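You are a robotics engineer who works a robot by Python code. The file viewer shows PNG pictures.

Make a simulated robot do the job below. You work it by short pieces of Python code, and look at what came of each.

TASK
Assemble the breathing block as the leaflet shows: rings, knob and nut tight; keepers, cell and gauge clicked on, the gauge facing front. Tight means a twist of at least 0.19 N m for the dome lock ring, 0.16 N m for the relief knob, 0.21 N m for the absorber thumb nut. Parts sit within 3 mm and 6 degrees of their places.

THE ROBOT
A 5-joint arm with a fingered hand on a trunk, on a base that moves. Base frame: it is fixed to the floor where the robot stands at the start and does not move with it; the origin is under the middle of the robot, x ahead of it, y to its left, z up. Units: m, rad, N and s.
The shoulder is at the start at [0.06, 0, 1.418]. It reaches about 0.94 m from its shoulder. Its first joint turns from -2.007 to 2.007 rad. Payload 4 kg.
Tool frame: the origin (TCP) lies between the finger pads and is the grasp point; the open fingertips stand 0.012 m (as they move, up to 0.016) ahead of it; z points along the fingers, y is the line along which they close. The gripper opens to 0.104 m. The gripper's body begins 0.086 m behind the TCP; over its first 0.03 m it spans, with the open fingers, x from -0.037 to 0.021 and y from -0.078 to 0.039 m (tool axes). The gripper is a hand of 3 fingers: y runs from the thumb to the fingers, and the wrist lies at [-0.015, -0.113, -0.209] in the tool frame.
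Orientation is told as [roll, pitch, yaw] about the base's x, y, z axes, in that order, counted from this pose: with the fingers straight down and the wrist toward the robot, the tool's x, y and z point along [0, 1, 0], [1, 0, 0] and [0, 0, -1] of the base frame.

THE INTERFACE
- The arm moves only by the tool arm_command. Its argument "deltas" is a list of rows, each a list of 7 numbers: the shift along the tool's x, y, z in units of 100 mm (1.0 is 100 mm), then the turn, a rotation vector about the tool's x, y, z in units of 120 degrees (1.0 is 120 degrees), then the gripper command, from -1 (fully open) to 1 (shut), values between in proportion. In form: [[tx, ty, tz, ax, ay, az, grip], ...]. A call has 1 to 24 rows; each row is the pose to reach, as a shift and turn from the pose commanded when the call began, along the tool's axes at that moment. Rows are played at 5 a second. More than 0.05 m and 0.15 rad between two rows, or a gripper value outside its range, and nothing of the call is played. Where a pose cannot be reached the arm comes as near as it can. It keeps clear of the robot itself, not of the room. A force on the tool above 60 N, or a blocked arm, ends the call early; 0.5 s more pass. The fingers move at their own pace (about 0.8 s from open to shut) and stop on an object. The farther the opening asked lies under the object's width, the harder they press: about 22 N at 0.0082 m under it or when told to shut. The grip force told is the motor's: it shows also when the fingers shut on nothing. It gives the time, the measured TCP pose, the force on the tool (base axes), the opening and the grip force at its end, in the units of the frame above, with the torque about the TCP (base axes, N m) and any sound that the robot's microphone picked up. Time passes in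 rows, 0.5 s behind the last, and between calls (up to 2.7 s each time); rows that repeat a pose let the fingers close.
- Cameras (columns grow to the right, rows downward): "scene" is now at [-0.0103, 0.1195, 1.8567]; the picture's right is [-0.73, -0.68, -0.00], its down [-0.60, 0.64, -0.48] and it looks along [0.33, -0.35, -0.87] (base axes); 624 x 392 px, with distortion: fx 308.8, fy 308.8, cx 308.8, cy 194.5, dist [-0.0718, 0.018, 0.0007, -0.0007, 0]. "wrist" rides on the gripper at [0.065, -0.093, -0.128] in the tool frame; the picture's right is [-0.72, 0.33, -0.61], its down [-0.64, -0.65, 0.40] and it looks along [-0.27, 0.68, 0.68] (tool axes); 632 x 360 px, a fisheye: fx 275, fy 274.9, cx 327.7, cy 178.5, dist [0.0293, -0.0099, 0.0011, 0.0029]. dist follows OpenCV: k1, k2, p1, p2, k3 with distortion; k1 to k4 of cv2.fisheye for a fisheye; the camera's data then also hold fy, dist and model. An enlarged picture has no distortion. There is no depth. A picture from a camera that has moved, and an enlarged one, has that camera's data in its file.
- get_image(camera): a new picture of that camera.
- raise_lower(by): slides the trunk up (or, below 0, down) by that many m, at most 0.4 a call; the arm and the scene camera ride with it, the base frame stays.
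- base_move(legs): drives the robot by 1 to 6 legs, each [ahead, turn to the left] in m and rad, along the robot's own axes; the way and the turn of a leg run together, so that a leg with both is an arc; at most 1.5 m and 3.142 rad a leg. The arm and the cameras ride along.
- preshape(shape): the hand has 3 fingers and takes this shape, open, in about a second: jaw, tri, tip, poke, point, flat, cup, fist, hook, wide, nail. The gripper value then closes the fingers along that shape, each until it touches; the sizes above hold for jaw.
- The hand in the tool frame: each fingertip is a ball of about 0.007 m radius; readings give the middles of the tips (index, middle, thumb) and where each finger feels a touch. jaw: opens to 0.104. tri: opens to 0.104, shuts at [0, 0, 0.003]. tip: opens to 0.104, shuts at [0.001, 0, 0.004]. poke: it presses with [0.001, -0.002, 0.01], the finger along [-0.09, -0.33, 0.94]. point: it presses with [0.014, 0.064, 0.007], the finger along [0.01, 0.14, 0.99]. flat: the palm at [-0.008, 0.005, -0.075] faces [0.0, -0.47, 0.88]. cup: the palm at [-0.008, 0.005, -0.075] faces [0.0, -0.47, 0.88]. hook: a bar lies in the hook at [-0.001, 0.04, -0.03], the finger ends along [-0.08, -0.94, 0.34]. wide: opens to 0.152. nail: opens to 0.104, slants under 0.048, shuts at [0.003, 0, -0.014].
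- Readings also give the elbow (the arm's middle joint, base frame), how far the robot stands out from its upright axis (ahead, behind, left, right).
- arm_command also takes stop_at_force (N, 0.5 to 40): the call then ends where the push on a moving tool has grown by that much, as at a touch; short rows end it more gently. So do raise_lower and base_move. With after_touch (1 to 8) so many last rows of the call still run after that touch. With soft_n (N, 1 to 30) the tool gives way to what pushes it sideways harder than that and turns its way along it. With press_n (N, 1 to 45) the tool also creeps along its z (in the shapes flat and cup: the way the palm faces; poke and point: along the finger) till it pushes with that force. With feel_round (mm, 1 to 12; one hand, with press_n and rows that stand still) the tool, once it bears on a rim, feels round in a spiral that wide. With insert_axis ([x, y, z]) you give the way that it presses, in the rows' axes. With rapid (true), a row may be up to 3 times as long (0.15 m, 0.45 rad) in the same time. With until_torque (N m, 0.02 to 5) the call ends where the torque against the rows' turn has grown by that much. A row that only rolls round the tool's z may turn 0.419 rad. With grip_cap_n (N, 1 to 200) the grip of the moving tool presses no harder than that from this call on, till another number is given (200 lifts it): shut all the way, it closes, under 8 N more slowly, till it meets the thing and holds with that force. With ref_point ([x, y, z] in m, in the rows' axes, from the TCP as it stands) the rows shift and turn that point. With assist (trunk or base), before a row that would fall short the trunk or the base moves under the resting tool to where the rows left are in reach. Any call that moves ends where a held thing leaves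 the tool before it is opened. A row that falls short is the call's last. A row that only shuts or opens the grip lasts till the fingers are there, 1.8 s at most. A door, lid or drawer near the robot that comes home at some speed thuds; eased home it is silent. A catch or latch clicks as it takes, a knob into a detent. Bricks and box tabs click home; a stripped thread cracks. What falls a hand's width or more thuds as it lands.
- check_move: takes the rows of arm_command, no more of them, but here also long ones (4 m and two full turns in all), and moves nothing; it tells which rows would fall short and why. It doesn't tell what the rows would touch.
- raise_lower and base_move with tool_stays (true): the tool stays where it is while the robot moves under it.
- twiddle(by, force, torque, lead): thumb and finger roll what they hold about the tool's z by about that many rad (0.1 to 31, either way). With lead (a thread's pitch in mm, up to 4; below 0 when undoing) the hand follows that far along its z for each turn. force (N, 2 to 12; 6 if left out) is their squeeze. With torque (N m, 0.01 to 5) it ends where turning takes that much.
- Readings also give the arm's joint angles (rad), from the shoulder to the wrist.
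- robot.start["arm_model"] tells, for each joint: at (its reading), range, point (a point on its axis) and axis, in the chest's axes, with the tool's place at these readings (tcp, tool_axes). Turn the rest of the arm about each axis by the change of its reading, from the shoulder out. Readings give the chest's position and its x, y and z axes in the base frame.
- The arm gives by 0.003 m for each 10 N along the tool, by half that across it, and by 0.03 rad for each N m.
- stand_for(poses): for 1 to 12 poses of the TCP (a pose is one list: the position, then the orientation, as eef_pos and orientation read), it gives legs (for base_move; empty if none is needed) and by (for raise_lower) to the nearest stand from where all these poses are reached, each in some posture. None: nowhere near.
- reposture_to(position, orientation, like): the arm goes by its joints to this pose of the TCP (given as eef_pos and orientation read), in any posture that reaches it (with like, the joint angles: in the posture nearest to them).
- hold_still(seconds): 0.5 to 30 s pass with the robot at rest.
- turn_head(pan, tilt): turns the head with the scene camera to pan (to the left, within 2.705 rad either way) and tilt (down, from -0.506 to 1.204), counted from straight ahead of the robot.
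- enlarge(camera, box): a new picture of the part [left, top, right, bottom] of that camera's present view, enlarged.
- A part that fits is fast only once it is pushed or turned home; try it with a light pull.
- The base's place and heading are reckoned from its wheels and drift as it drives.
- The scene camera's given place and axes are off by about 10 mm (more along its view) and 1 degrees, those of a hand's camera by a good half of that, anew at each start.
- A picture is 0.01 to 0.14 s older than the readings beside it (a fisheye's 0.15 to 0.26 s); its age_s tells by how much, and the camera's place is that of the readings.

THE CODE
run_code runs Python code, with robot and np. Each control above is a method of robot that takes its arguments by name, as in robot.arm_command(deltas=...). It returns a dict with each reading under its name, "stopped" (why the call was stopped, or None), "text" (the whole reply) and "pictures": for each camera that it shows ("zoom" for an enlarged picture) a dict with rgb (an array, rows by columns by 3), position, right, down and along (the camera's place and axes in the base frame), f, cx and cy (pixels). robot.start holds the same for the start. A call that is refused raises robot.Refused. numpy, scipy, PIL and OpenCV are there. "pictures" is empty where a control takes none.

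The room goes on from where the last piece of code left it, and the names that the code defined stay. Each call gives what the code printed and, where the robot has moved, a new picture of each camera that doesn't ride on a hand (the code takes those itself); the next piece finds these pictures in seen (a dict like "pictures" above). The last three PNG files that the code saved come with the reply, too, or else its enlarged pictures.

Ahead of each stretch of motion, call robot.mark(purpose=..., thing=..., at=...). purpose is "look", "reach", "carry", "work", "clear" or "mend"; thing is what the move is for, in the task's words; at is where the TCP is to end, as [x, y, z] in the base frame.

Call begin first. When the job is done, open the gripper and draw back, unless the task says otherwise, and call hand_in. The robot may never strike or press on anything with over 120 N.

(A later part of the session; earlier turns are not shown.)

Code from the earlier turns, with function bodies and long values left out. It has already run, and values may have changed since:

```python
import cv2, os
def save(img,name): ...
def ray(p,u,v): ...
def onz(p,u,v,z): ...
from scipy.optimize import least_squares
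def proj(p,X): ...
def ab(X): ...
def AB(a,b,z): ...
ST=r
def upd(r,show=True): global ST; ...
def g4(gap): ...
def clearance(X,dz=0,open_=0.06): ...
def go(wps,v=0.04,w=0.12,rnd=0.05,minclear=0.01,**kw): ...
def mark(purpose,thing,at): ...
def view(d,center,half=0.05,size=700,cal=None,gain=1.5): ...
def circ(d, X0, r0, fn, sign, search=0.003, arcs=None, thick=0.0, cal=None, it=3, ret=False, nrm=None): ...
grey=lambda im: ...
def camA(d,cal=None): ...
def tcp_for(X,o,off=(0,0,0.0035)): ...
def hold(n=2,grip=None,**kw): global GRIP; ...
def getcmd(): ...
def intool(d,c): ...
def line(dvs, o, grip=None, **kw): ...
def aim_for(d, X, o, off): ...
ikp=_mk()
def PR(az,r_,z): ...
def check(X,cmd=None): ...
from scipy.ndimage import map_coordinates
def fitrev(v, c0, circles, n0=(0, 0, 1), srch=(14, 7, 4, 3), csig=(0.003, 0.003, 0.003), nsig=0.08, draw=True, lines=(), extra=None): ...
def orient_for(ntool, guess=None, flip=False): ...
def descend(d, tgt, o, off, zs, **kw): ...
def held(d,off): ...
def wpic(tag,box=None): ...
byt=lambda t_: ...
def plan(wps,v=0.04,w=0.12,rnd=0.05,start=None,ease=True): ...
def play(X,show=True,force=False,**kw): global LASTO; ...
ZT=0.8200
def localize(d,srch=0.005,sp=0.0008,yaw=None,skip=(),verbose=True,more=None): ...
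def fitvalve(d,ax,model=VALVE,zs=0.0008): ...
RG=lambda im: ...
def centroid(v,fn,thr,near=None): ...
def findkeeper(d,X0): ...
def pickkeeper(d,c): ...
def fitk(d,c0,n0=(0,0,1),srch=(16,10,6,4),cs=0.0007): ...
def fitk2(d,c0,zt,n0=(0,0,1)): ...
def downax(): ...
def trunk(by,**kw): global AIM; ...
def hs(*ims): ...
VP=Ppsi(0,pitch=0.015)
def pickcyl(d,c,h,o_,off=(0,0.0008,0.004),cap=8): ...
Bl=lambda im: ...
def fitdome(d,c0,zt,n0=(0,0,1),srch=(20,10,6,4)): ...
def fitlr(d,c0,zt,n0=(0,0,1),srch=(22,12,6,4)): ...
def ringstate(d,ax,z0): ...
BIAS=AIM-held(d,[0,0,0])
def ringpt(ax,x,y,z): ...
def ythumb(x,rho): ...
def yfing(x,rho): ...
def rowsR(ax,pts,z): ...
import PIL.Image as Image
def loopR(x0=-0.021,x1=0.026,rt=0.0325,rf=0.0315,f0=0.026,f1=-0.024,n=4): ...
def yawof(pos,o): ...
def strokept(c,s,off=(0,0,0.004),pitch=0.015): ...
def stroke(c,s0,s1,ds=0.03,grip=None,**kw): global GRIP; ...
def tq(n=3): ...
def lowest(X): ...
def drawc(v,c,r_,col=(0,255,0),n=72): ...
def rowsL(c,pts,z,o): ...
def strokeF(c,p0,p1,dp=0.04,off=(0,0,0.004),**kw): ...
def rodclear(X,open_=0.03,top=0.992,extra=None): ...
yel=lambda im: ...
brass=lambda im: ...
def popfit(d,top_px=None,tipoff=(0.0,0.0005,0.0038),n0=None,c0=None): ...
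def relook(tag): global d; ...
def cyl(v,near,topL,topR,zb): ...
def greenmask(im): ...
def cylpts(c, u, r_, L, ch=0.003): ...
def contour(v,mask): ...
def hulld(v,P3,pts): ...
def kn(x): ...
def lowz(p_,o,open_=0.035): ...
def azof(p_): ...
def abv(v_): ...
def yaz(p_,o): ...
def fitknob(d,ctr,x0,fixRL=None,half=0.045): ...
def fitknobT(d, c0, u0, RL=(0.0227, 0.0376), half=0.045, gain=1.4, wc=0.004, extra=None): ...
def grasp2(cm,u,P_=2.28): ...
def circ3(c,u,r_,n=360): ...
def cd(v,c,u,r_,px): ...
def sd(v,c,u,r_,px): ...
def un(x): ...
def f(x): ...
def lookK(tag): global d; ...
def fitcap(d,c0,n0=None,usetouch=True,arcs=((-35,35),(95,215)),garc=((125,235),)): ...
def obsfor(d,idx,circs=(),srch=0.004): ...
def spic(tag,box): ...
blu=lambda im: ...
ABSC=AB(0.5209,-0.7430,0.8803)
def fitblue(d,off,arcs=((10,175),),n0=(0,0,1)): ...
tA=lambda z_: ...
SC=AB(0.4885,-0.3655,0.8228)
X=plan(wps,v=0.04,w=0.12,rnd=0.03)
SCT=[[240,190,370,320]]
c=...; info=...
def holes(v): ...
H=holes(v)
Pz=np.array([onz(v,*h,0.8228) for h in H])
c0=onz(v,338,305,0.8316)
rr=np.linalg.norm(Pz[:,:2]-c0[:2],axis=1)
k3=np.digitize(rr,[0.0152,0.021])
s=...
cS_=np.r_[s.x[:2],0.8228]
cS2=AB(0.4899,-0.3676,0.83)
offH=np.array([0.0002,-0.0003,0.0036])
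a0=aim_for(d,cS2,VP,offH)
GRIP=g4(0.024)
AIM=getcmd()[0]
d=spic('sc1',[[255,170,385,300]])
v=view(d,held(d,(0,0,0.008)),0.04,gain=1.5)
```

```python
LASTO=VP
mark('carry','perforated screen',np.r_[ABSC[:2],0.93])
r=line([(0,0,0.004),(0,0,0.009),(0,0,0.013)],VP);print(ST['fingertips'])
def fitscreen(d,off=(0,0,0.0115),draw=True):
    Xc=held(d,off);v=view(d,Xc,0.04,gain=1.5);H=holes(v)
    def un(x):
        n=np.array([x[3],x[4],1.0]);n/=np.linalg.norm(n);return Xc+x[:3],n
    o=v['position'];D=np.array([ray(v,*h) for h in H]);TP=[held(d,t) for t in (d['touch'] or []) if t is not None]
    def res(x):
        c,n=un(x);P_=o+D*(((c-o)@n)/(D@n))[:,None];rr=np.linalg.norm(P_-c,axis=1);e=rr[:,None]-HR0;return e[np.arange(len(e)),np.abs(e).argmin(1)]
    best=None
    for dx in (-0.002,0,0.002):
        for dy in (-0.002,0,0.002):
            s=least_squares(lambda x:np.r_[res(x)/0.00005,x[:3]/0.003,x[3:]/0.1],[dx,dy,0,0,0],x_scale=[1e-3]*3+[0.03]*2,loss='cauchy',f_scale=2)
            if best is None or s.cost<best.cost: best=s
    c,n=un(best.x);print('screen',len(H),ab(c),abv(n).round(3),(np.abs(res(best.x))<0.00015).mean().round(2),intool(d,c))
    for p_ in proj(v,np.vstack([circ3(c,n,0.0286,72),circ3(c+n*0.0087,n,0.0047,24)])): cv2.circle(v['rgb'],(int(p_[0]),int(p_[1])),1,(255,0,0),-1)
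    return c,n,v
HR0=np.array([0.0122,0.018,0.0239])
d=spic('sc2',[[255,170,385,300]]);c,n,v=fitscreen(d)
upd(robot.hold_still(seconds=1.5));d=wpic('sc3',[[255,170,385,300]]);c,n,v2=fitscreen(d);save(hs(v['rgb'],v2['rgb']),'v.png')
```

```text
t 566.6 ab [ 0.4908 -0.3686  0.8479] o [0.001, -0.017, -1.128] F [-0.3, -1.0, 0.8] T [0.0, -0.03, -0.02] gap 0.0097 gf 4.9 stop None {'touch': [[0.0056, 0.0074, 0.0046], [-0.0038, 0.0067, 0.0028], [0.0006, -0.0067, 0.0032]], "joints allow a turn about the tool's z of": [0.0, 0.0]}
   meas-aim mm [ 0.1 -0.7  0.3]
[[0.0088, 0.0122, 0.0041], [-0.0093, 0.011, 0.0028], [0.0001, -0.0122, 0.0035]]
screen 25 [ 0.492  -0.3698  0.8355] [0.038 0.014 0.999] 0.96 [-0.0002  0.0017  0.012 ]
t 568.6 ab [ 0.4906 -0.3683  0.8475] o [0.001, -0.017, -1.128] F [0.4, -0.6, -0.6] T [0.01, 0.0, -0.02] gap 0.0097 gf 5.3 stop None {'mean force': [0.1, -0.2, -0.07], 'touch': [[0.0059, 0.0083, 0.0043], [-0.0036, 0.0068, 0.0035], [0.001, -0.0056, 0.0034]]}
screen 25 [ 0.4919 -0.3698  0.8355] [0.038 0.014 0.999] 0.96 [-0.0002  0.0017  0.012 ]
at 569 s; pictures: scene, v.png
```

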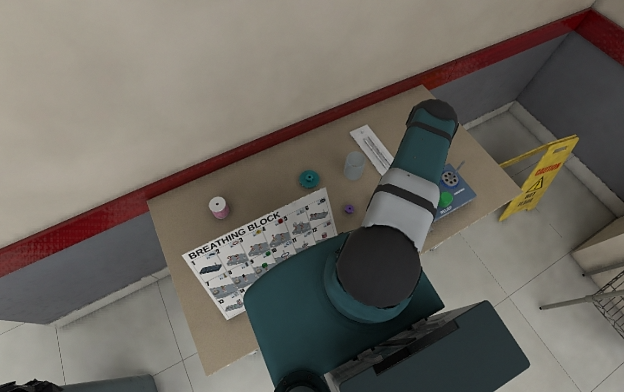

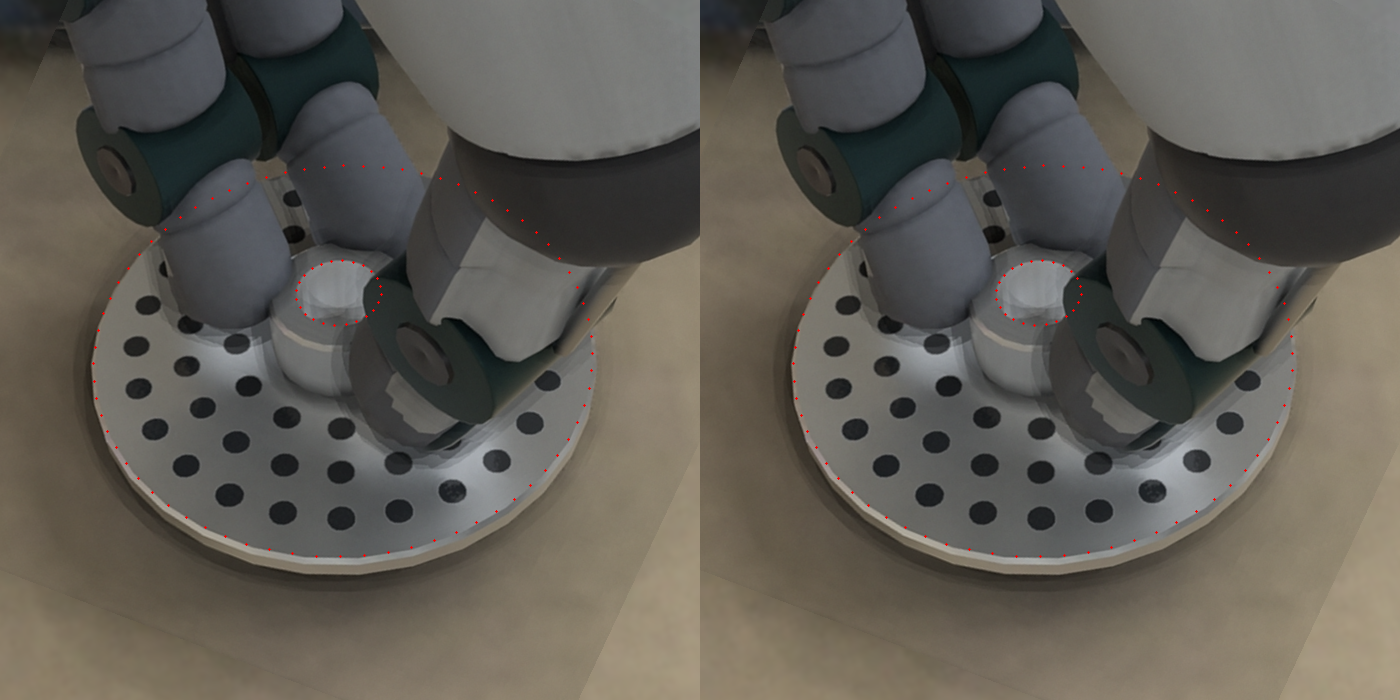

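```python
offH=intool(d,c-n*0.0028);nH=d['R'].T@n
oH=orient_for(nH,guess=VP);print(oH,VP)
tH=lambda z_:tcp_for(np.r_[ABSC[:2],z_],oH,offH)
wps=[(AIM+[0,0,0.11],VP,GRIP),(AB(0.51,-0.52,1.01),oH,GRIP),(tH(1.018),oH,GRIP),(tH(1.004),oH,GRIP)]
X=plan(wps,v=0.032,rnd=0.04);print(len(X),clearance(X,open_=0.03),check(X))
r=play(X)
AT2=[[255,170,385,300],[200,220,340,360],[100,180,240,320],[100,60,240,200]]
d=spic('sc4',AT2);save(d['raw']['rgb'],'w.png');x=localize(d,skip=('in','out'))
c,n,v=fitscreen(d);print(ab(c-n*0.0028-np.r_[ABSC[:2],0.996])*1000)
v=view(d,np.r_[ABSC[:2],0.97],0.06,gain=1.4)
for z_ in (0.89,0.92,0.94,0.96): drawc(v,np.r_[ABSC[:2],z_],0.004,n=16)
save(v['rgb'],'v.png')
```

```text
(np.float64(2.468045812875837), np.float64(0.060591459603876)) (np.float64(2.4807320164580124), np.float64(4.587972475951002e-05))
17 {'upper': 0.285, 'fore': 0.117, 'hand': 0.076, 'cam': 0.033, 'fing': 0.122, 'thumb': 0.087} every row is in reach
t 572.4 ab [ 0.5197 -0.7434  1.0183] o [0.037, -0.022, -1.495] F [0.1, 0.2, 0.3] T [-0.01, -0.01, -0.04] gap 0.0101 gf 4.9 stop None {'touch': [[0.0048, 0.0087, 0.0044], [-0.0035, 0.0072, 0.0037], [0.001, -0.006, 0.0045]], "joints allow a turn about the tool's z of": [0.0, 0.0]}
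   meas-aim mm [-0.4 -2.3 -0.4]
pnp sc4 n 16 rot [-1.  -1.8 -0.8] shift ab [-0.16 -0.13 -0.16] res med/max 0.13 0.4
  used [4, 5, 6, 7, 8, 12, 13, 14, 15, 17, 18, 'ah0', 'ah1', 'ah2', 'ah3', 'ah4']
screen 23 [ 0.5178 -0.7458  1.0044] [0.001 0.146 0.989] 1.0 [-0.0006  0.0026  0.0127]
[-3.1246 -3.1652  5.5962]
at 573 s; pictures: scene, w.png, v.png
```

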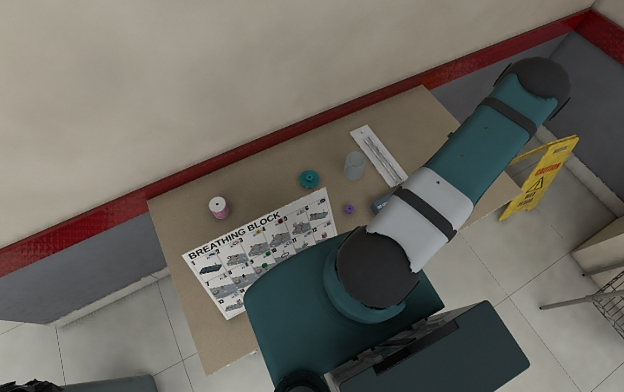

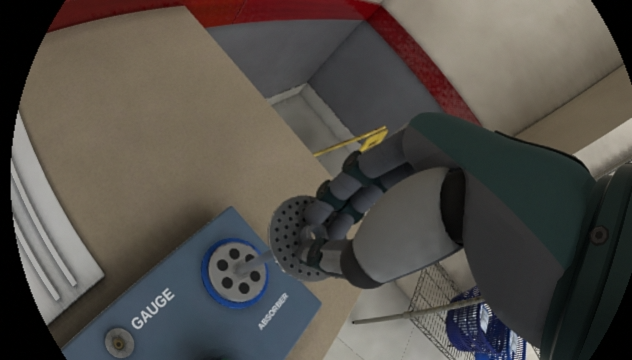

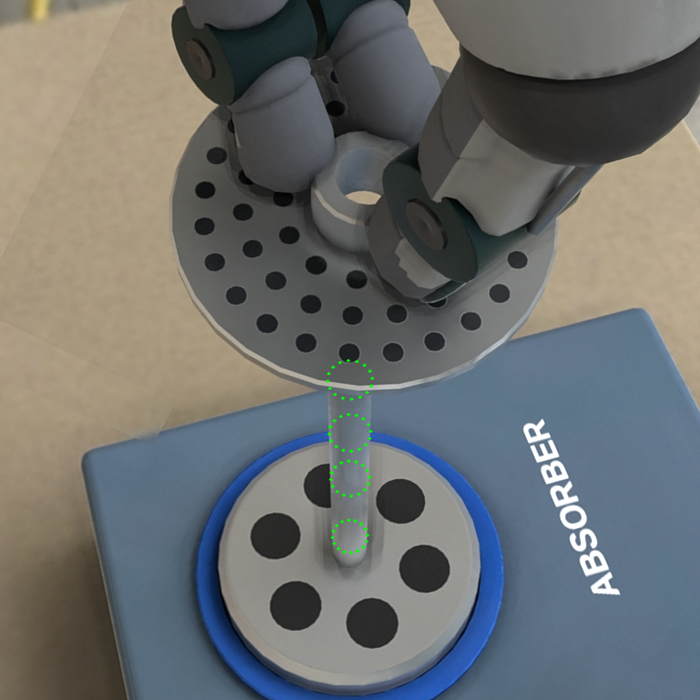

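```python
offH=intool(d,c-n*0.0028);nH=d['R'].T@n
oH2=orient_for(nH*0.8+0.2*(d['R'].T@np.array([0,0,1.])),guess=VP);print(oH2)
a0=aim_for(d,np.r_[ABSC[:2],1.0],oH2,offH)
X=plan([(a0,oH2,GRIP)],v=0.004,w=0.04,ease=False)
X=np.vstack([X]+[np.r_[a0+[0,0,-z_],oH2,GRIP] for z_ in (0.0,0.003,0.006,0.010,0.014,0.018)])
r=play(X,stop_at_force=3)
d=wpic('sc5',AT2);x=localize(d,skip=('in','out'))
c,n,v=fitscreen(d,off=offH-[0,0,0.0028]);print(ab(c-n*0.0028-np.r_[ABSC[:2],0.996])*1000);save(v['rgb'],'v.png')
```

```text
(np.float64(2.583306725694803), np.float64(0.12533793806499305))
t 575.2 ab [ 0.5231 -0.7404  1.0122] o [0.068, 0.09, -1.541] F [0.6, -0.5, 2.0] T [0.02, -0.02, -0.01] gap 0.008 gf 4.9 stop stopped in row 9: the force on the tool changed by as much as was asked; the commanded pose now lies on the row's line, as far along as the tool got {'touch': [[0.005, 0.0075, 0.0041], [-0.006, 0.0069, 0.0064], [-0.0005, -0.0065, 0.0051]], "joints allow a turn about the tool's z of": [0.0, 0.0], 'stopped in row 9': "the force on the tool changed by as much as was asked; the commanded pose now lies on the row's line, as far along as the tool got"}
   meas-aim mm [-0.3 -0.7 12.8]
pnp sc5 n 17 rot [-0.1 -1.5  0.4] shift ab [-0.89  0.44 -1.32] res med/max 0.13 0.43
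  used [4, 5, 6, 7, 8, 12, 13, 14, 15, 16, 17, 18, 'ah0', 'ah1', 'ah2', 'ah3', 'ah4']
screen 22 [ 0.522  -0.7413  0.9983] [-0.007 -0.004  1.   ] 1.0 [-0.0008  0.0023  0.0124]
[ 1.0975  1.7081 -0.5005]
at 575 s; pictures: scene, v.png
```

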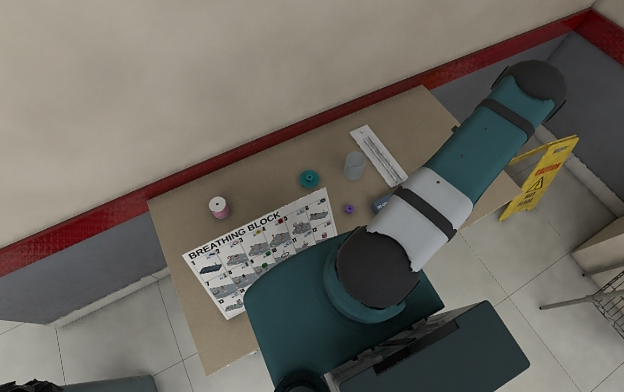

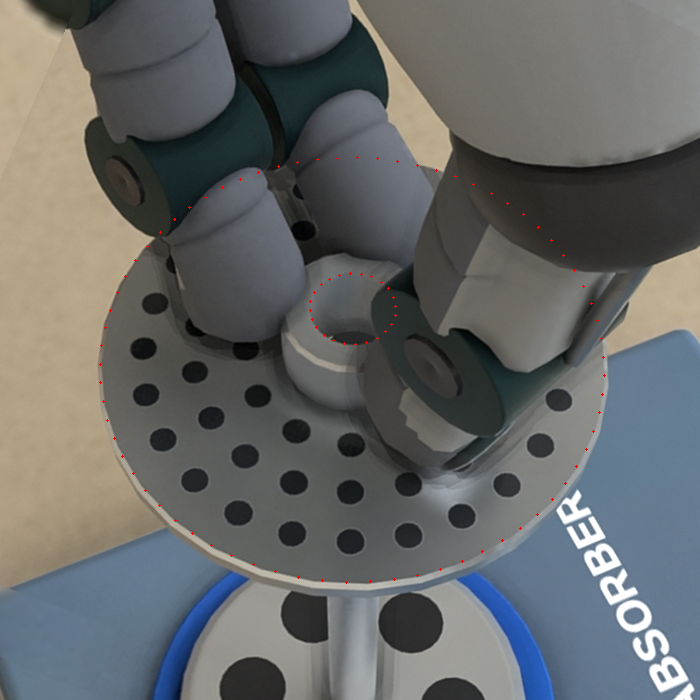

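```python
e=AB(-0.0011,-0.0017,0)-AB(0,0,0)
r=line([e*0.6+[0,0,0.001],e+[0,0,0.0003],e+[0,0,-0.002],e+[0,0,-0.005],e+[0,0,-0.009],e+[0,0,-0.014]],oH2,stop_at_force=4)
d=wpic('sc6',AT2);x=localize(d,skip=('in','out'))
c,n,v=fitscreen(d,off=offH-[0,0,0.0028]);print(ab(c-n*0.0028-np.r_[ABSC[:2],0.996])*1000);save(v['rgb'],'v.png')
```

```text
t 576.6 ab [ 0.5235 -0.7403  1.0089] o [0.068, 0.09, -1.541] F [-0.2, -1.1, -0.3] T [-0.01, -0.01, 0.02] gap 0.0072 gf 5.0 stop stopped in row 5: the held thing left the tool; the commanded pose is now the measured one {"joints allow a turn about the tool's z of": [0.0, 0.0], 'heard': 'thud', 'stopped in row 5': 'the held thing left the tool; the commanded pose is now the measured one'}
   meas-aim mm [ 1.3  1.1 11.9]
pnp sc6 n 12 rot [ 0.1 -0.9 -0.7] shift ab [-0.88  0.62 -0.41] res med/max 0.1 0.35
  used [4, 5, 6, 7, 8, 12, 13, 14, 15, 16, 17, 18]
screen 2 [ 0.5279 -0.7334  0.994 ] [0.022 0.032 0.999] 1.0 [ 0.0077 -0.0049  0.0156]
[ 6.9822  9.5233 -4.7653]
at 577 s; pictures: scene, v.png
```

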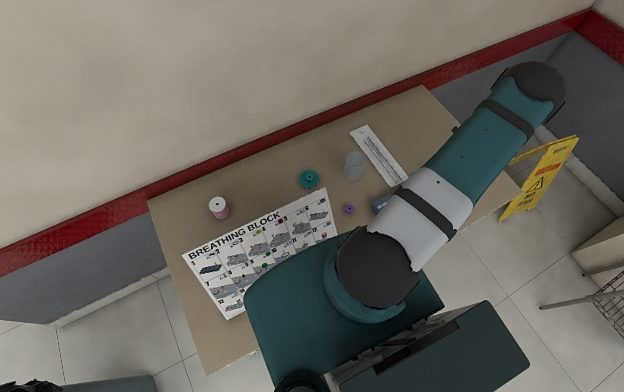

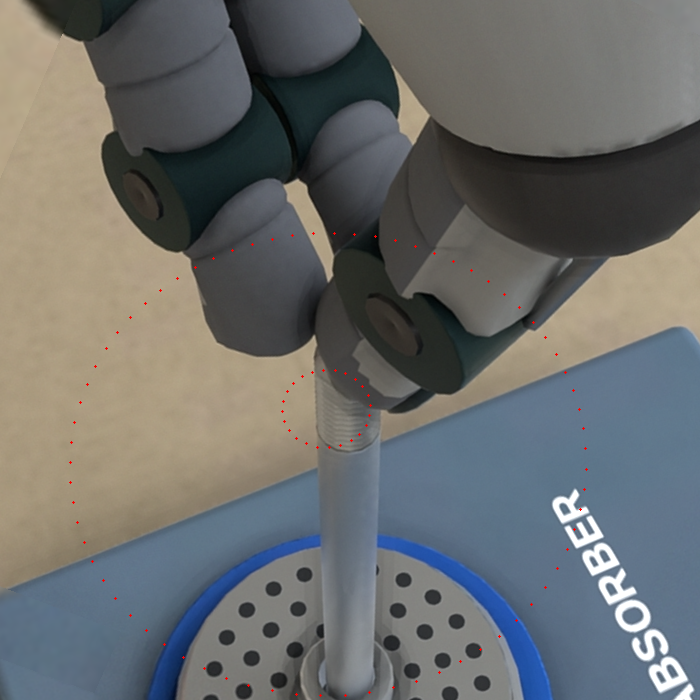

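```python
v=view(d,ABSC+[0,0,0.003],0.045,gain=1.5);H=holes(v)
for z_ in (0.8831,):
    Pz=np.array([onz(v,*h,z_) for h in H]);rr=np.linalg.norm(Pz[:,:2]-ABSC[:2],axis=1);print(np.sort(rr).round(4))
drawc(v,np.r_[ABSC[:2],0.8831],0.0288,(255,0,0));save(v['rgb'],'v.png')
CA=AB(0.806,0.054,0.89)
LASTO=oH2;GRIP=1.0
for z_ in (0.878,0.93,1.0): print(z_,clearance([np.r_[CA[:2],z_,VP,0]],open_=0.045),ikp(np.r_[CA[:2],z_],*VP)[0].round(2))
```

```text
[0.0112 0.0113 0.0114 0.0116 0.0118 0.0121 0.0123 0.0127 0.0131 0.0132 0.0169 0.017  0.0171 0.0172 0.0173 0.0174 0.0175 0.0177 0.0179 0.0181 0.0183 0.0184
 0.0188 0.019  0.019  0.0191 0.0228 0.0228 0.0228 0.0229 0.023  0.023  0.0231 0.0232 0.0234 0.0235 0.0236 0.0238 0.024  0.024  0.0242 0.0243 0.0245 0.0247
 0.0248 0.0248 0.0248 0.0249]
0.878 {'upper': 0.275, 'fore': 0.035, 'hand': 0.043, 'cam': 0.064, 'fing': 0.23, 'thumb': 0.187} [-0.4   1.42  0.    1.62  0.   -0.56  0.  ]
0.93 {'upper': 0.315, 'fore': 0.05, 'hand': 0.055, 'cam': 0.049, 'fing': 0.207, 'thumb': 0.162} [-0.4   1.27  0.    1.75  0.   -0.54  0.  ]
1.0 {'upper': 0.353, 'fore': 0.096, 'hand': 0.096, 'cam': 0.065, 'fing': 0.194, 'thumb': 0.144} [-0.4   1.07  0.    1.89  0.   -0.48  0.  ]
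at 577 s; pictures: v.png
```

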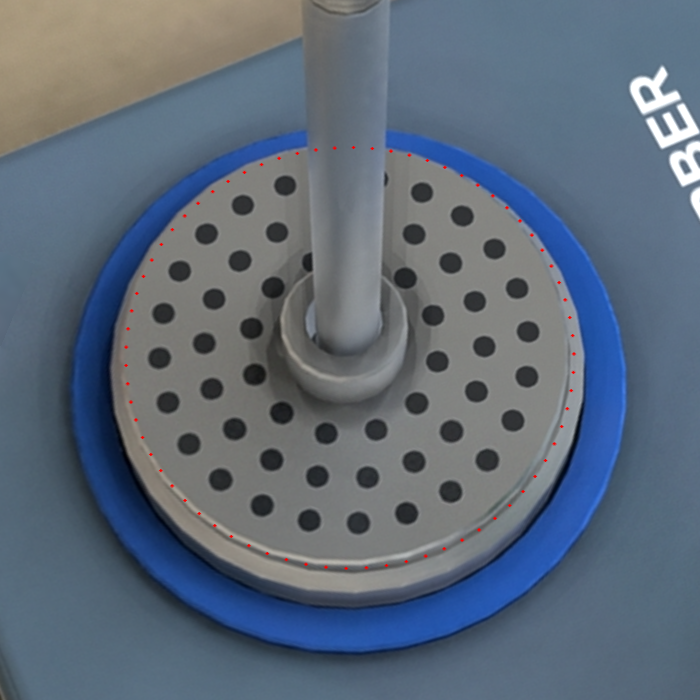

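```python
mark('reach','pink cartridge',np.r_[CA[:2],0.876])
wps=[(AIM+[0,0,0.02],VP,g4(0.02)),(PR(-50,0.58,1.04),VP,g4(0.06)),(PR(-15,0.55,1.04),VP,g4(0.082)),(PR(14,0.535,1.01),VP,g4(0.082)),(np.r_[CA[:2],0.96],VP,g4(0.082)),(np.r_[CA[:2],0.925],VP,g4(0.082))]
X=plan(wps,v=0.046,rnd=0.05);print(len(X),clearance(X,open_=0.05),check(X))
r=play(X,grip_cap_n=200)
CT=[[220,170,360,310],[200,220,340,360]]
d=spic('ca0',CT);save(d['raw']['rgb'],'w.png')
v=view(d,CA-[0,0,0.025],0.06,gain=1.3);drawc(v,CA,0.03);drawc(v,CA-[0,0,0.07],0.03);save(v['rgb'],'v.png');print(ab(d['p']-AIM)*1000)
```

```text
23 {'upper': 0.312, 'fore': 0.048, 'hand': 0.053, 'cam': 0.049, 'fing': 0.203, 'thumb': 0.156} every row is in reach
t 582.0 ab [0.8083 0.0536 0.9242] o [-0.002, -0.013, 0.185] F [0.1, -0.3, 0.2] T [0.0, -0.01, 0.02] gap 0.0822 gf 0.0 stop None {"joints allow a turn about the tool's z of": [0.0, 0.0]}
   meas-aim mm [ 2.3 -0.4 -0.8]
[0.8033 0.4541 1.0602]
at 583 s; pictures: scene, w.png, v.png
```

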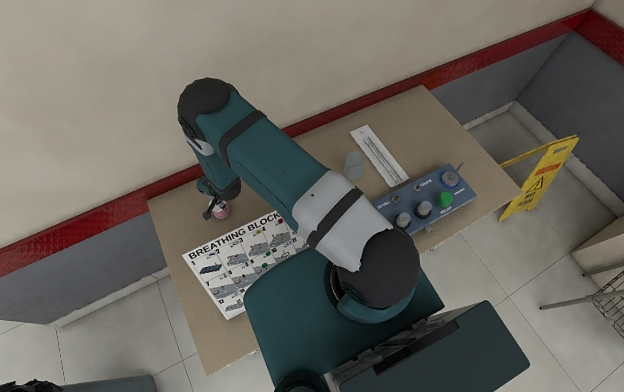

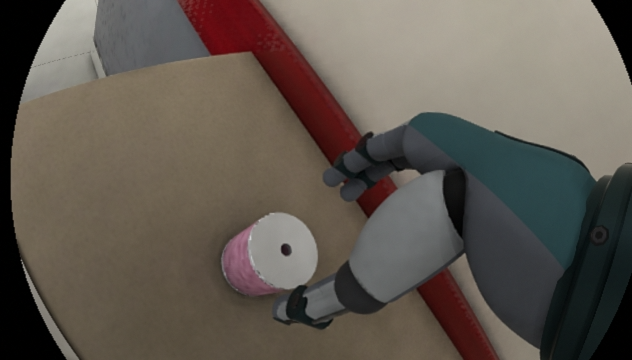

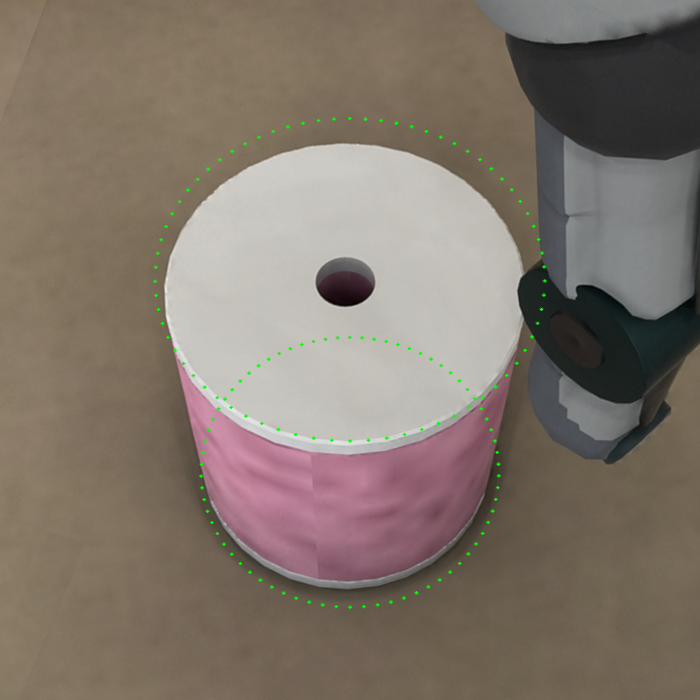

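```python
o_,_=camA(d)
c,r_,h=cyl(v,(346,589),(165,292),(526,292),ZT);print(ab(c),r_,h)
for z_ in (c[2],):
    o=circ(d,np.r_[c[:2],z_],r_,grey,-1,0.003,arcs=[(-75,95)]);print(ab(o['X']),o['r'],o['inl'])
    o2_=circ(d,np.r_[c[:2],z_],0.0047,grey,1,0.002);print(ab(o2_['X']),o2_['r'],o2_['inl'])
cC=o2_['X'].copy();hC=h;rC=o['r']
save(v['rgb'][:8,:8],'v.png')
```

```text
[0.8091 0.0539 0.8782] 0.029549173047559753 0.058221176145171805
[0.8109 0.0535 0.8782] 0.029597385765219773 1.0
[0.8112 0.0534 0.8782] 0.004883939691936182 1.0
at 583 s; pictures: v.png
```

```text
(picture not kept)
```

```python
cC=AB(0.8093,0.054,0.881)
r=pickcyl(d,cC,0.049,VP,off=(0,-0.0003,0.004),cap=14)
mark('carry','pink cartridge',np.r_[ABSC[:2],0.944])
r=line([(0,0,0.006),(0,0,0.018),(0,0,0.035)],VP);print(ST['fingertips'])
CT=[[250,160,390,300],[200,220,340,360]]
d=spic('ca1',CT);print(ST['mean force'])
def fitcart(d,off,n0=(0,0,1),R=0.0291,H=0.061,rh=0.0048):
    Xc=held(d,off);v=view(d,Xc-[0,0,0.022],0.058,gain=1.3)
    TP=[held(d,t) for t in (d['touch'] or []) if t is not None]
    ex=lambda c,n:[(np.linalg.norm(np.cross(p_-c,n))-R+0.0008)/0.0005 for p_ in TP]
    c,n,info=fitrev(v,Xc,[(R,0,[(-20,85)],grey,-1),(rh,0,[(0,360)],grey,1),(R,-H,[(118,190)],grey,0)],n0=n0,srch=(16,8,5,3),csig=(0.003,0.003,0.004),nsig=0.08,extra=ex,lines=[(R-0.0003,-0.055,-0.006,1,lambda im:im[...,0]-im[...,1],-1)])
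    print('cart',ab(c),abv(n).round(3),info,intool(d,c));return c,n,v
c,n,v=fitcart(d,(0,0,-0.008));save(v['rgb'],'v.png')
```

```text
t 585.5 ab [0.8092 0.0545 0.876 ] o [-0.002, -0.015, 0.185] F [-0.7, -0.4, 0.1] T [0.04, -0.02, -0.05] gap 0.0496 gf 13.9 stop None {'mean force': [-0.1, 0.15, -0.1], 'touch': [[0.0087, 0.0256, 0.0038], [-0.0071, 0.0259, 0.0039], [0.0018, -0.0298, 0.0033]], "joints allow a turn about the tool's z of": [0.0, 0.0]}
[[0.0088, 0.0309, 0.0042], [-0.0084, 0.0313, 0.0042], [-0.0002, -0.0352, 0.003]]
t 586.6 ab [0.8083 0.0539 0.9075] o [-0.002, -0.015, 0.185] F [-0.4, 0.8, -1.8] T [0.01, -0.02, -0.03] gap 0.0485 gf 13.9 stop None {'touch': [[0.0085, 0.0263, 0.0038], [-0.007, 0.026, 0.0042], [0.001, -0.0298, 0.0027]], "joints allow a turn about the tool's z of": [0.0, 0.0]}
   meas-aim mm [-0.4  0.3 -0.5]
[[0.0088, 0.0309, 0.0042], [-0.0079, 0.0304, 0.0039], [-0.0002, -0.0352, 0.003]]
[0.09, -0.14, -1.62]
cart [0.8091 0.0536 0.9151] [ 0.018 -0.022  1.   ] {'inl': 0.79, 'sd': array([0.09, 0.05, 0.1 ]), 'nsd': array([0.001, 0.001])} [-0.0006 -0.0002 -0.0073]
at 587 s; pictures: scene, v.png
```

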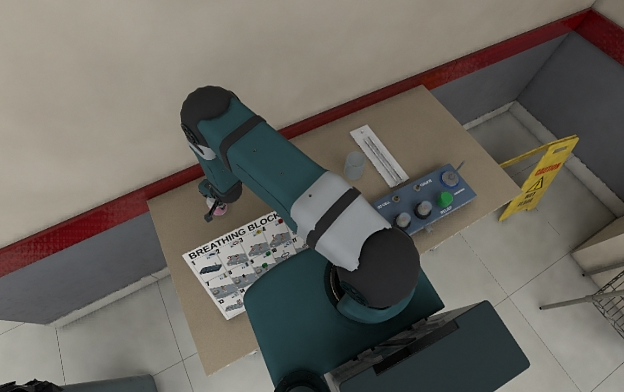

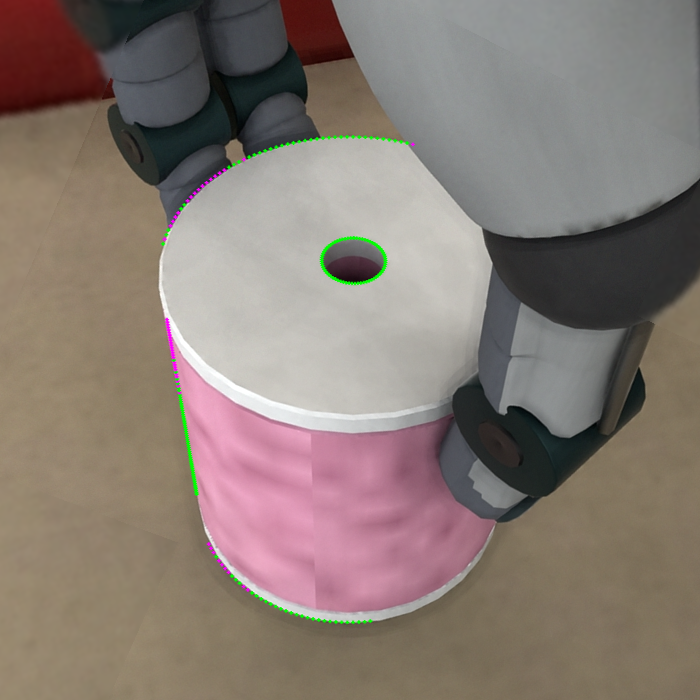

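```python
d0=byt('ca0')
def edges_line(v,p0,p1,fn,sg,S=8,n=30):
    im=cv2.GaussianBlur(fn(v['rgb'].astype(np.float32)).astype(np.float32),(0,0),1.0);out=[]
    for t in np.linspace(0,1,n):
        p_=np.array(p0)*(1-t)+np.array(p1)*t;ss=np.arange(-S,S,0.25);f_=map_coordinates(im,[0*ss+p_[1],p_[0]+ss],order=1);j=(np.gradient(f_)*sg).argmax();out.append((p_[0]+ss[j],p_[1]))
    return np.array(out)
for z_ in (0.879,0.881,0.883):
    a=circ(d0,np.r_[cC[:2],z_],0.0291,grey,-1,0.003,arcs=[(-75,95)]);hh=circ(d0,np.r_[cC[:2],z_],0.0048,grey,1,0.003)
    b=circ(d0,np.r_[cC[:2],ZT+0.001],0.0291,grey,-1,0.003,arcs=[(120,240)])
    print(z_,ab(a['X']),round(a['r'],5),'hole',ab(hh['X']),round(hh['r'],5),'bottom',ab(b['X']),round(b['r'],5),b['inl'])
v0=view(d0,CA-[0,0,0.025],0.06,gain=1.3);pk=lambda im:im[...,0]-im[...,1]
L=edges_line(v0,(180,370),(207,490),pk,1);Rr=edges_line(v0,(510,380),(487,485),pk,-1);print(np.polyfit(L[:,1],L[:,0],1),np.polyfit(Rr[:,1],Rr[:,0],1))
for R_ in (0.0285,0.029):
    hull=cv2.convexHull(proj(v0,np.vstack([circ3(np.r_[cC[:2],z_],np.array([0,0,1.]),R_) for z_ in (0.821,0.88)])).astype(np.float32))
    print(R_,np.round([cv2.pointPolygonTest(hull,tuple(map(float,p_)),True) for p_ in (L[0],L[-1],Rr[0],Rr[-1])],1))
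save(v['rgb'][:8,:8],'v.png')
```

```text
0.879 [0.8104 0.0536 0.879 ] 0.02945 hole [0.8107 0.0535 0.879 ] 0.00486 bottom [0.8083 0.0542 0.821 ] 0.02886 0.95
0.881 [0.8091 0.054  0.881 ] 0.02912 hole [0.8094 0.0539 0.881 ] 0.00481 bottom [0.8083 0.0542 0.821 ] 0.02886 0.95
0.883 [0.8078 0.0543 0.883 ] 0.02877 hole [0.8081 0.0542 0.883 ] 0.00475 bottom [0.8083 0.0542 0.821 ] 0.02886 0.95
[ 0.2405 88.7804] [ -0.2245 594.9933]
0.0285 [-3.6 -2.4 -4.4 -3.1]
0.029 [-0.6  0.2 -1.5 -0.5]
at 587 s; pictures: v.png
```

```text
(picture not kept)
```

```python
def fitcart(d,off,n0=(0,0,1),R=0.02886,H=0.0615,rh=0.00476):
    Xc=held(d,off);v=view(d,Xc-[0,0,0.022],0.058,gain=1.3)
    TP=[held(d,t) for t in (d['touch'] or []) if t is not None]
    ex=lambda c,n:[(np.linalg.norm(np.cross(p_-c,n))-R+0.0005)/0.0005 for p_ in TP]
    c,n,info=fitrev(v,Xc,[(R,0,[(-20,85)],grey,-1),(rh,0,[(0,360)],grey,1),(R,-H,[(118,215)],grey,-1)],n0=n0,srch=(16,8,5,3),csig=(0.003,0.003,0.004),nsig=0.08,extra=ex,lines=[(R,-0.055,-0.006,1,lambda im:im[...,0]-im[...,1],-1)])
    print('cart',ab(c),abv(n).round(3),info,intool(d,c));return c,n,v
c,n,v=fitcart(d,(0,0,-0.008))
offCt=intool(d,c);offCb=intool(d,c-n*0.0625);print(offCb)
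tC=lambda z_:tcp_for(np.r_[ABSC[:2],z_],VP,offCb)+BIAS*0.5
wps=[(np.r_[AIM[:2],1.0],VP,GRIP),(PR(5,0.54,1.05),VP,GRIP),(PR(-30,0.57,1.075),VP,GRIP),(tC(1.025),VP,GRIP),(tC(1.006),VP,GRIP)]
X=plan(wps,v=0.042,rnd=0.05);print(len(X),clearance(X,open_=0.04),check(X))
r=play(X)
d=spic('ca2',CT+[[100,180,240,320],[100,60,240,200]]);save(d['raw']['rgb'],'w.png');x=localize(d,skip=('in','out','ah0','ah1','ah2','ah3','ah4'))
c,n,v=fitcart(d,offCt);print(ab(c-n*0.0625-np.r_[ABSC[:2],0.996])*1000);save(v['rgb'],'v.png')
```

```text
cart [0.8087 0.0538 0.9156] [ 0.015 -0.017  1.   ] {'inl': 0.97, 'sd': array([0.08, 0.04, 0.08]), 'nsd': array([0.001, 0.001])} [-0.0003 -0.0005 -0.0078]
[ 0.0012 -0.0019  0.0547]
26 {'upper': 0.315, 'fore': 0.052, 'hand': 0.057, 'cam': 0.052, 'fing': 0.2, 'thumb': 0.151} every row is in reach
t 593.4 ab [ 0.522  -0.7463  1.0618] o [-0.001, -0.016, -1.438] F [0.6, 0.8, -1.2] T [0.02, 0.01, 0.03] gap 0.0482 gf 14.2 stop None {'touch': [[0.0082, 0.0259, 0.0038], [-0.0069, 0.026, 0.0031], [0.0014, -0.0297, 0.0034]], "joints allow a turn about the tool's z of": [0.0, 0.0]}
   meas-aim mm [ 1.8 -1.   1.1]
pnp ca2 n 12 rot [ 0.  -0.   0.3] shift ab [-0.8   0.23 -0.55] res med/max 0.11 0.38
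  used [4, 5, 6, 7, 8, 12, 13, 14, 15, 16, 17, 18]
cart [ 0.5189 -0.7446  1.0683] [-0.022 -0.013  1.   ] {'inl': 0.96, 'sd': array([0.04, 0.08, 0.09]), 'nsd': array([0.001, 0.001])} [-0.0001 -0.0005 -0.0077]
[-0.6489 -0.7209  9.7928]
at 594 s; pictures: scene, w.png, v.png
```

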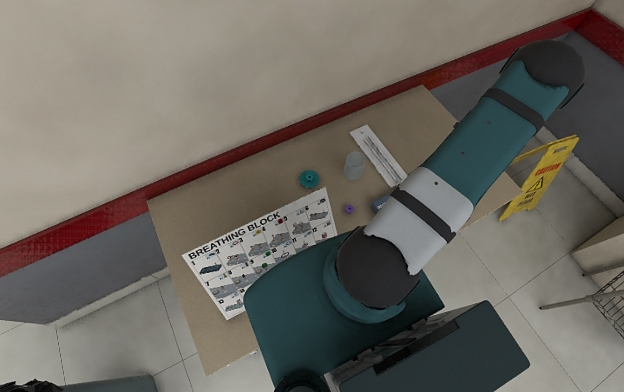

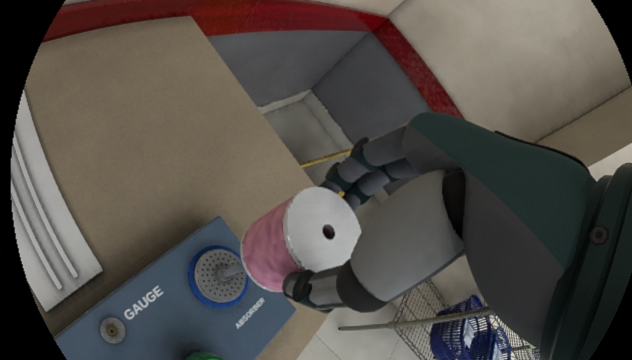

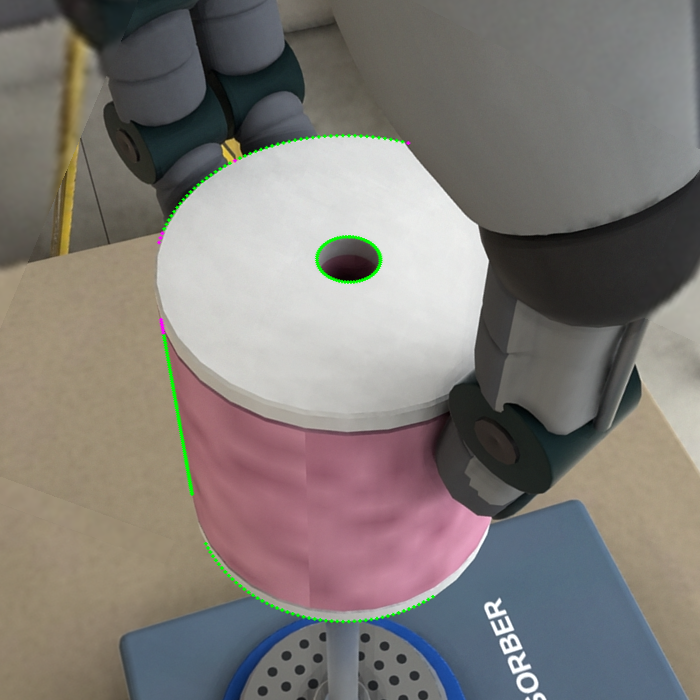

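```python
offCt=intool(d,c);offCb=intool(d,c-n*0.0625);oC=orient_for((offCt-offCb)/0.0625,guess=VP);print(oC)
r=descend(d,ABSC,oC,offCb,[1.001,0.998,0.995,0.991,0.985,0.975,0.96],stop_at_force=3)
d=spic('ca3',CT+[[100,180,240,320],[100,60,240,200]]);x=localize(d,skip=('in','out','ah0','ah1','ah2','ah3','ah4'))
c,n,v=fitcart(d,offCt);print(ab(c-n*0.0625-np.r_[ABSC[:2],0.996])*1000,ST['mean force']);save(v['rgb'],'v.png')
```

```text
(np.float64(2.473714574534873), np.float64(-0.04374744953764129))
t 596.3 ab [ 0.5216 -0.7452  1.0156] o [-0.029, -0.019, -1.4] F [-0.1, 0.1, -1.0] T [0.0, -0.06, -0.01] gap 0.048 gf 14.1 stop None {'touch': [[0.0075, 0.0262, 0.0037], [-0.0063, 0.0263, 0.0035], [0.0009, -0.0308, 0.0033]], "joints allow a turn about the tool's z of": [0.0, 0.0]}
   meas-aim mm [-0.5 -1.3  0.7]
pnp ca3 n 11 rot [ 0.2 -0.5 -1. ] shift ab [-0.79  0.96 -0.96] res med/max 0.1 0.43
  used [4, 5, 6, 7, 8, 12, 13, 14, 15, 17, 18]
cart [ 0.5204 -0.7437  1.0223] [ 0.002 -0.     1.   ] {'inl': 0.95, 'sd': array([0.04, 0.08, 0.08]), 'nsd': array([0.001, 0.001])} [-0.0002 -0.0006 -0.0078]
[ -0.6112  -0.6485 -36.2064] [0.36, 0.08, -1.25]
at 597 s; pictures: scene, v.png
```

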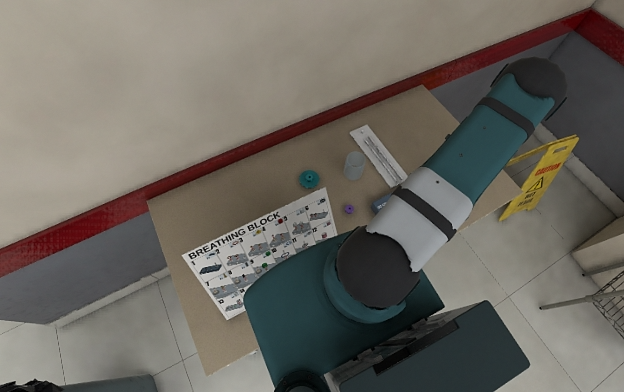

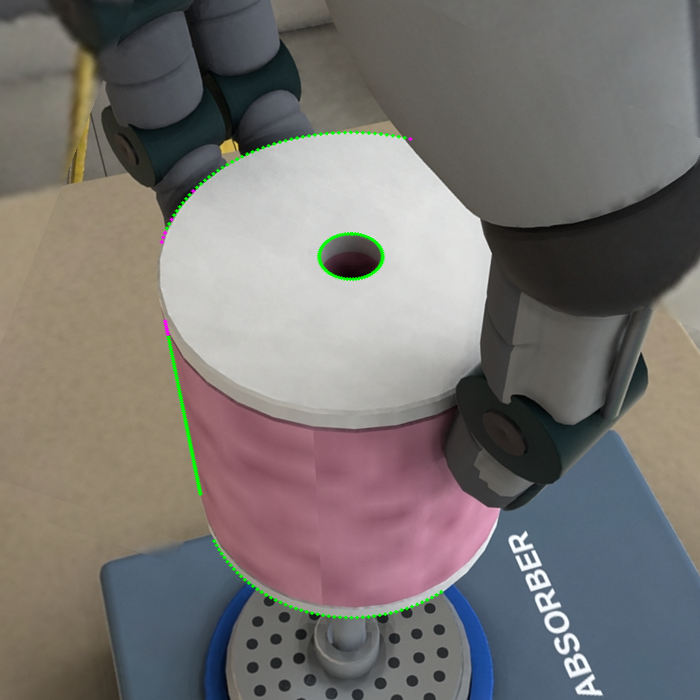

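```python
e=AB(0.0005,0.0005,0)-AB(0,0,0)
r=line([e+[0,0,-z_] for z_ in (0.012,0.025,0.04,0.055,0.063,0.067,0.071,0.075,0.079)],oC,stop_at_force=4.5)
d=spic('ca4',CT+[[100,180,240,320],[100,60,240,200]]);x=localize(d,skip=('in','out','ah0','ah1','ah2','ah3','ah4'))
c,n,v=fitcart(d,offCt);print(ab(c-n*0.0625),ST['mean force'],intool(d,np.r_[ABSC[:2],0.996]));save(v['rgb'],'v.png')
```

```text
t 600.5 ab [ 0.5234 -0.7443  0.9474] o [-0.028, -0.019, -1.399] F [-0.9, -2.7, -1.1] T [0.01, 0.0, 0.0] gap 0.0478 gf 13.6 stop stopped in row 8: the force on the tool changed by as much as was asked; the commanded pose now lies on the row's line, as far along as the tool got {'touch': [[0.0082, 0.0258, 0.0047], [-0.0067, 0.0256, 0.0037], [0.0003, -0.03, 0.0035]], "joints allow a turn about the tool's z of": [0.0, 0.0], 'stopped in row 8': "the force on the tool changed by as much as was asked; the commanded pose now lies on the row's line, as far along as the tool got"}
   meas-aim mm [ 0.8 -0.8 11.5]
pnp ca4 n 10 rot [ 0.1 -0.3  0.4] shift ab [-0.54  0.3  -1.61] res med/max 0.13 0.46
  used [4, 5, 6, 7, 12, 13, 14, 15, 17, 18]
cart [ 0.5214 -0.7429  0.9537] [-0.008  0.01   1.   ] {'inl': 0.81, 'sd': array([0.05, 0.1 , 0.1 ]), 'nsd': array([0.001, 0.001])} [-0.     -0.0009 -0.0078]
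[ 0.5219 -0.7436  0.8912] [-1.82, -2.31, -0.14] [-0.0017 -0.0002 -0.05  ]
at 601 s; pictures: scene, v.png
```

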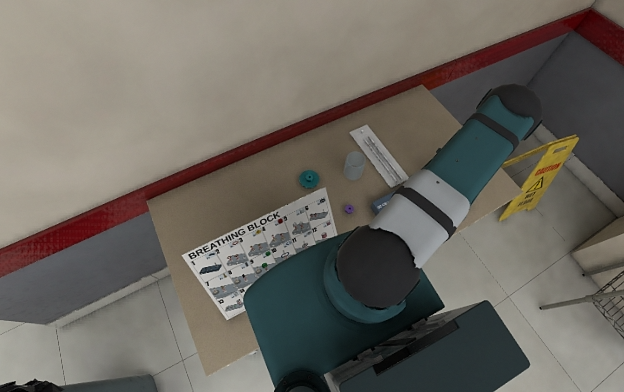

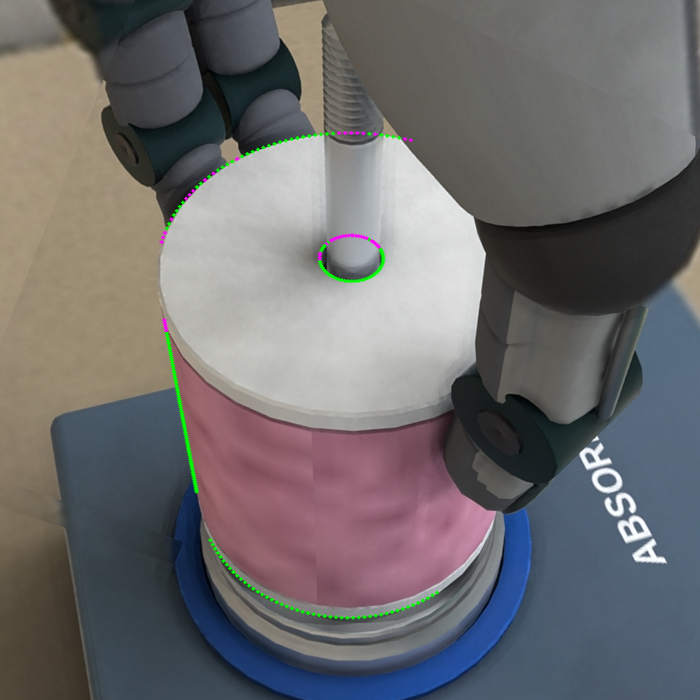

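```python
import os,glob
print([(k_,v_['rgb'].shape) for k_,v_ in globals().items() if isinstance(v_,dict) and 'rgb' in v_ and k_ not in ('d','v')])
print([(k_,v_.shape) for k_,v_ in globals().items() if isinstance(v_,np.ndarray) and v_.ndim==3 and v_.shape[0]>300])
print([f for f in sorted(glob.glob('*.png')) if 'zoom' not in f and not f[0].isdigit()])
```

```text
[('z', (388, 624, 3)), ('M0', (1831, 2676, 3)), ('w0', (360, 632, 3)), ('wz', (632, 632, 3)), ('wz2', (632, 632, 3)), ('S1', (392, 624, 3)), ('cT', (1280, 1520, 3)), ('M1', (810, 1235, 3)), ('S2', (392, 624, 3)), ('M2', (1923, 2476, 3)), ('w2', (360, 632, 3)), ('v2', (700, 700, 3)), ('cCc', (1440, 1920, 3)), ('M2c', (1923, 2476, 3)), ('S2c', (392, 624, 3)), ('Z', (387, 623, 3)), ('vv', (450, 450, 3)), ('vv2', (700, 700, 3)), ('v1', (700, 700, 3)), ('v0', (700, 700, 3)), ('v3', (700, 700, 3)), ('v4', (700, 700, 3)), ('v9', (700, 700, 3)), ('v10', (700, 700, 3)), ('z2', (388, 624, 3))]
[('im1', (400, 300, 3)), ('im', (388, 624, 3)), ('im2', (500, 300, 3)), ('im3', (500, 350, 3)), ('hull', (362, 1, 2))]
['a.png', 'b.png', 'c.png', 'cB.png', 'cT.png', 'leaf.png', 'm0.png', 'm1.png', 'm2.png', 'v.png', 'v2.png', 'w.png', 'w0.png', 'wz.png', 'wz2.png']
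at 601 s; pictures: none, as the robot has not moved
```

View leaf.png

```text
The path leaf.png is not an absolute path, it should start with `/`. Maybe you meant /leaf.png?
```

```python
import os;print(os.getcwd())
im=np.array(Image.open('leaf.png'));print(im.shape)
save(im,'v.png')
```

```text
/workdir/runs/start0
(1700, 2400, 3)
at 601 s; pictures: none, as the robot has not moved
```

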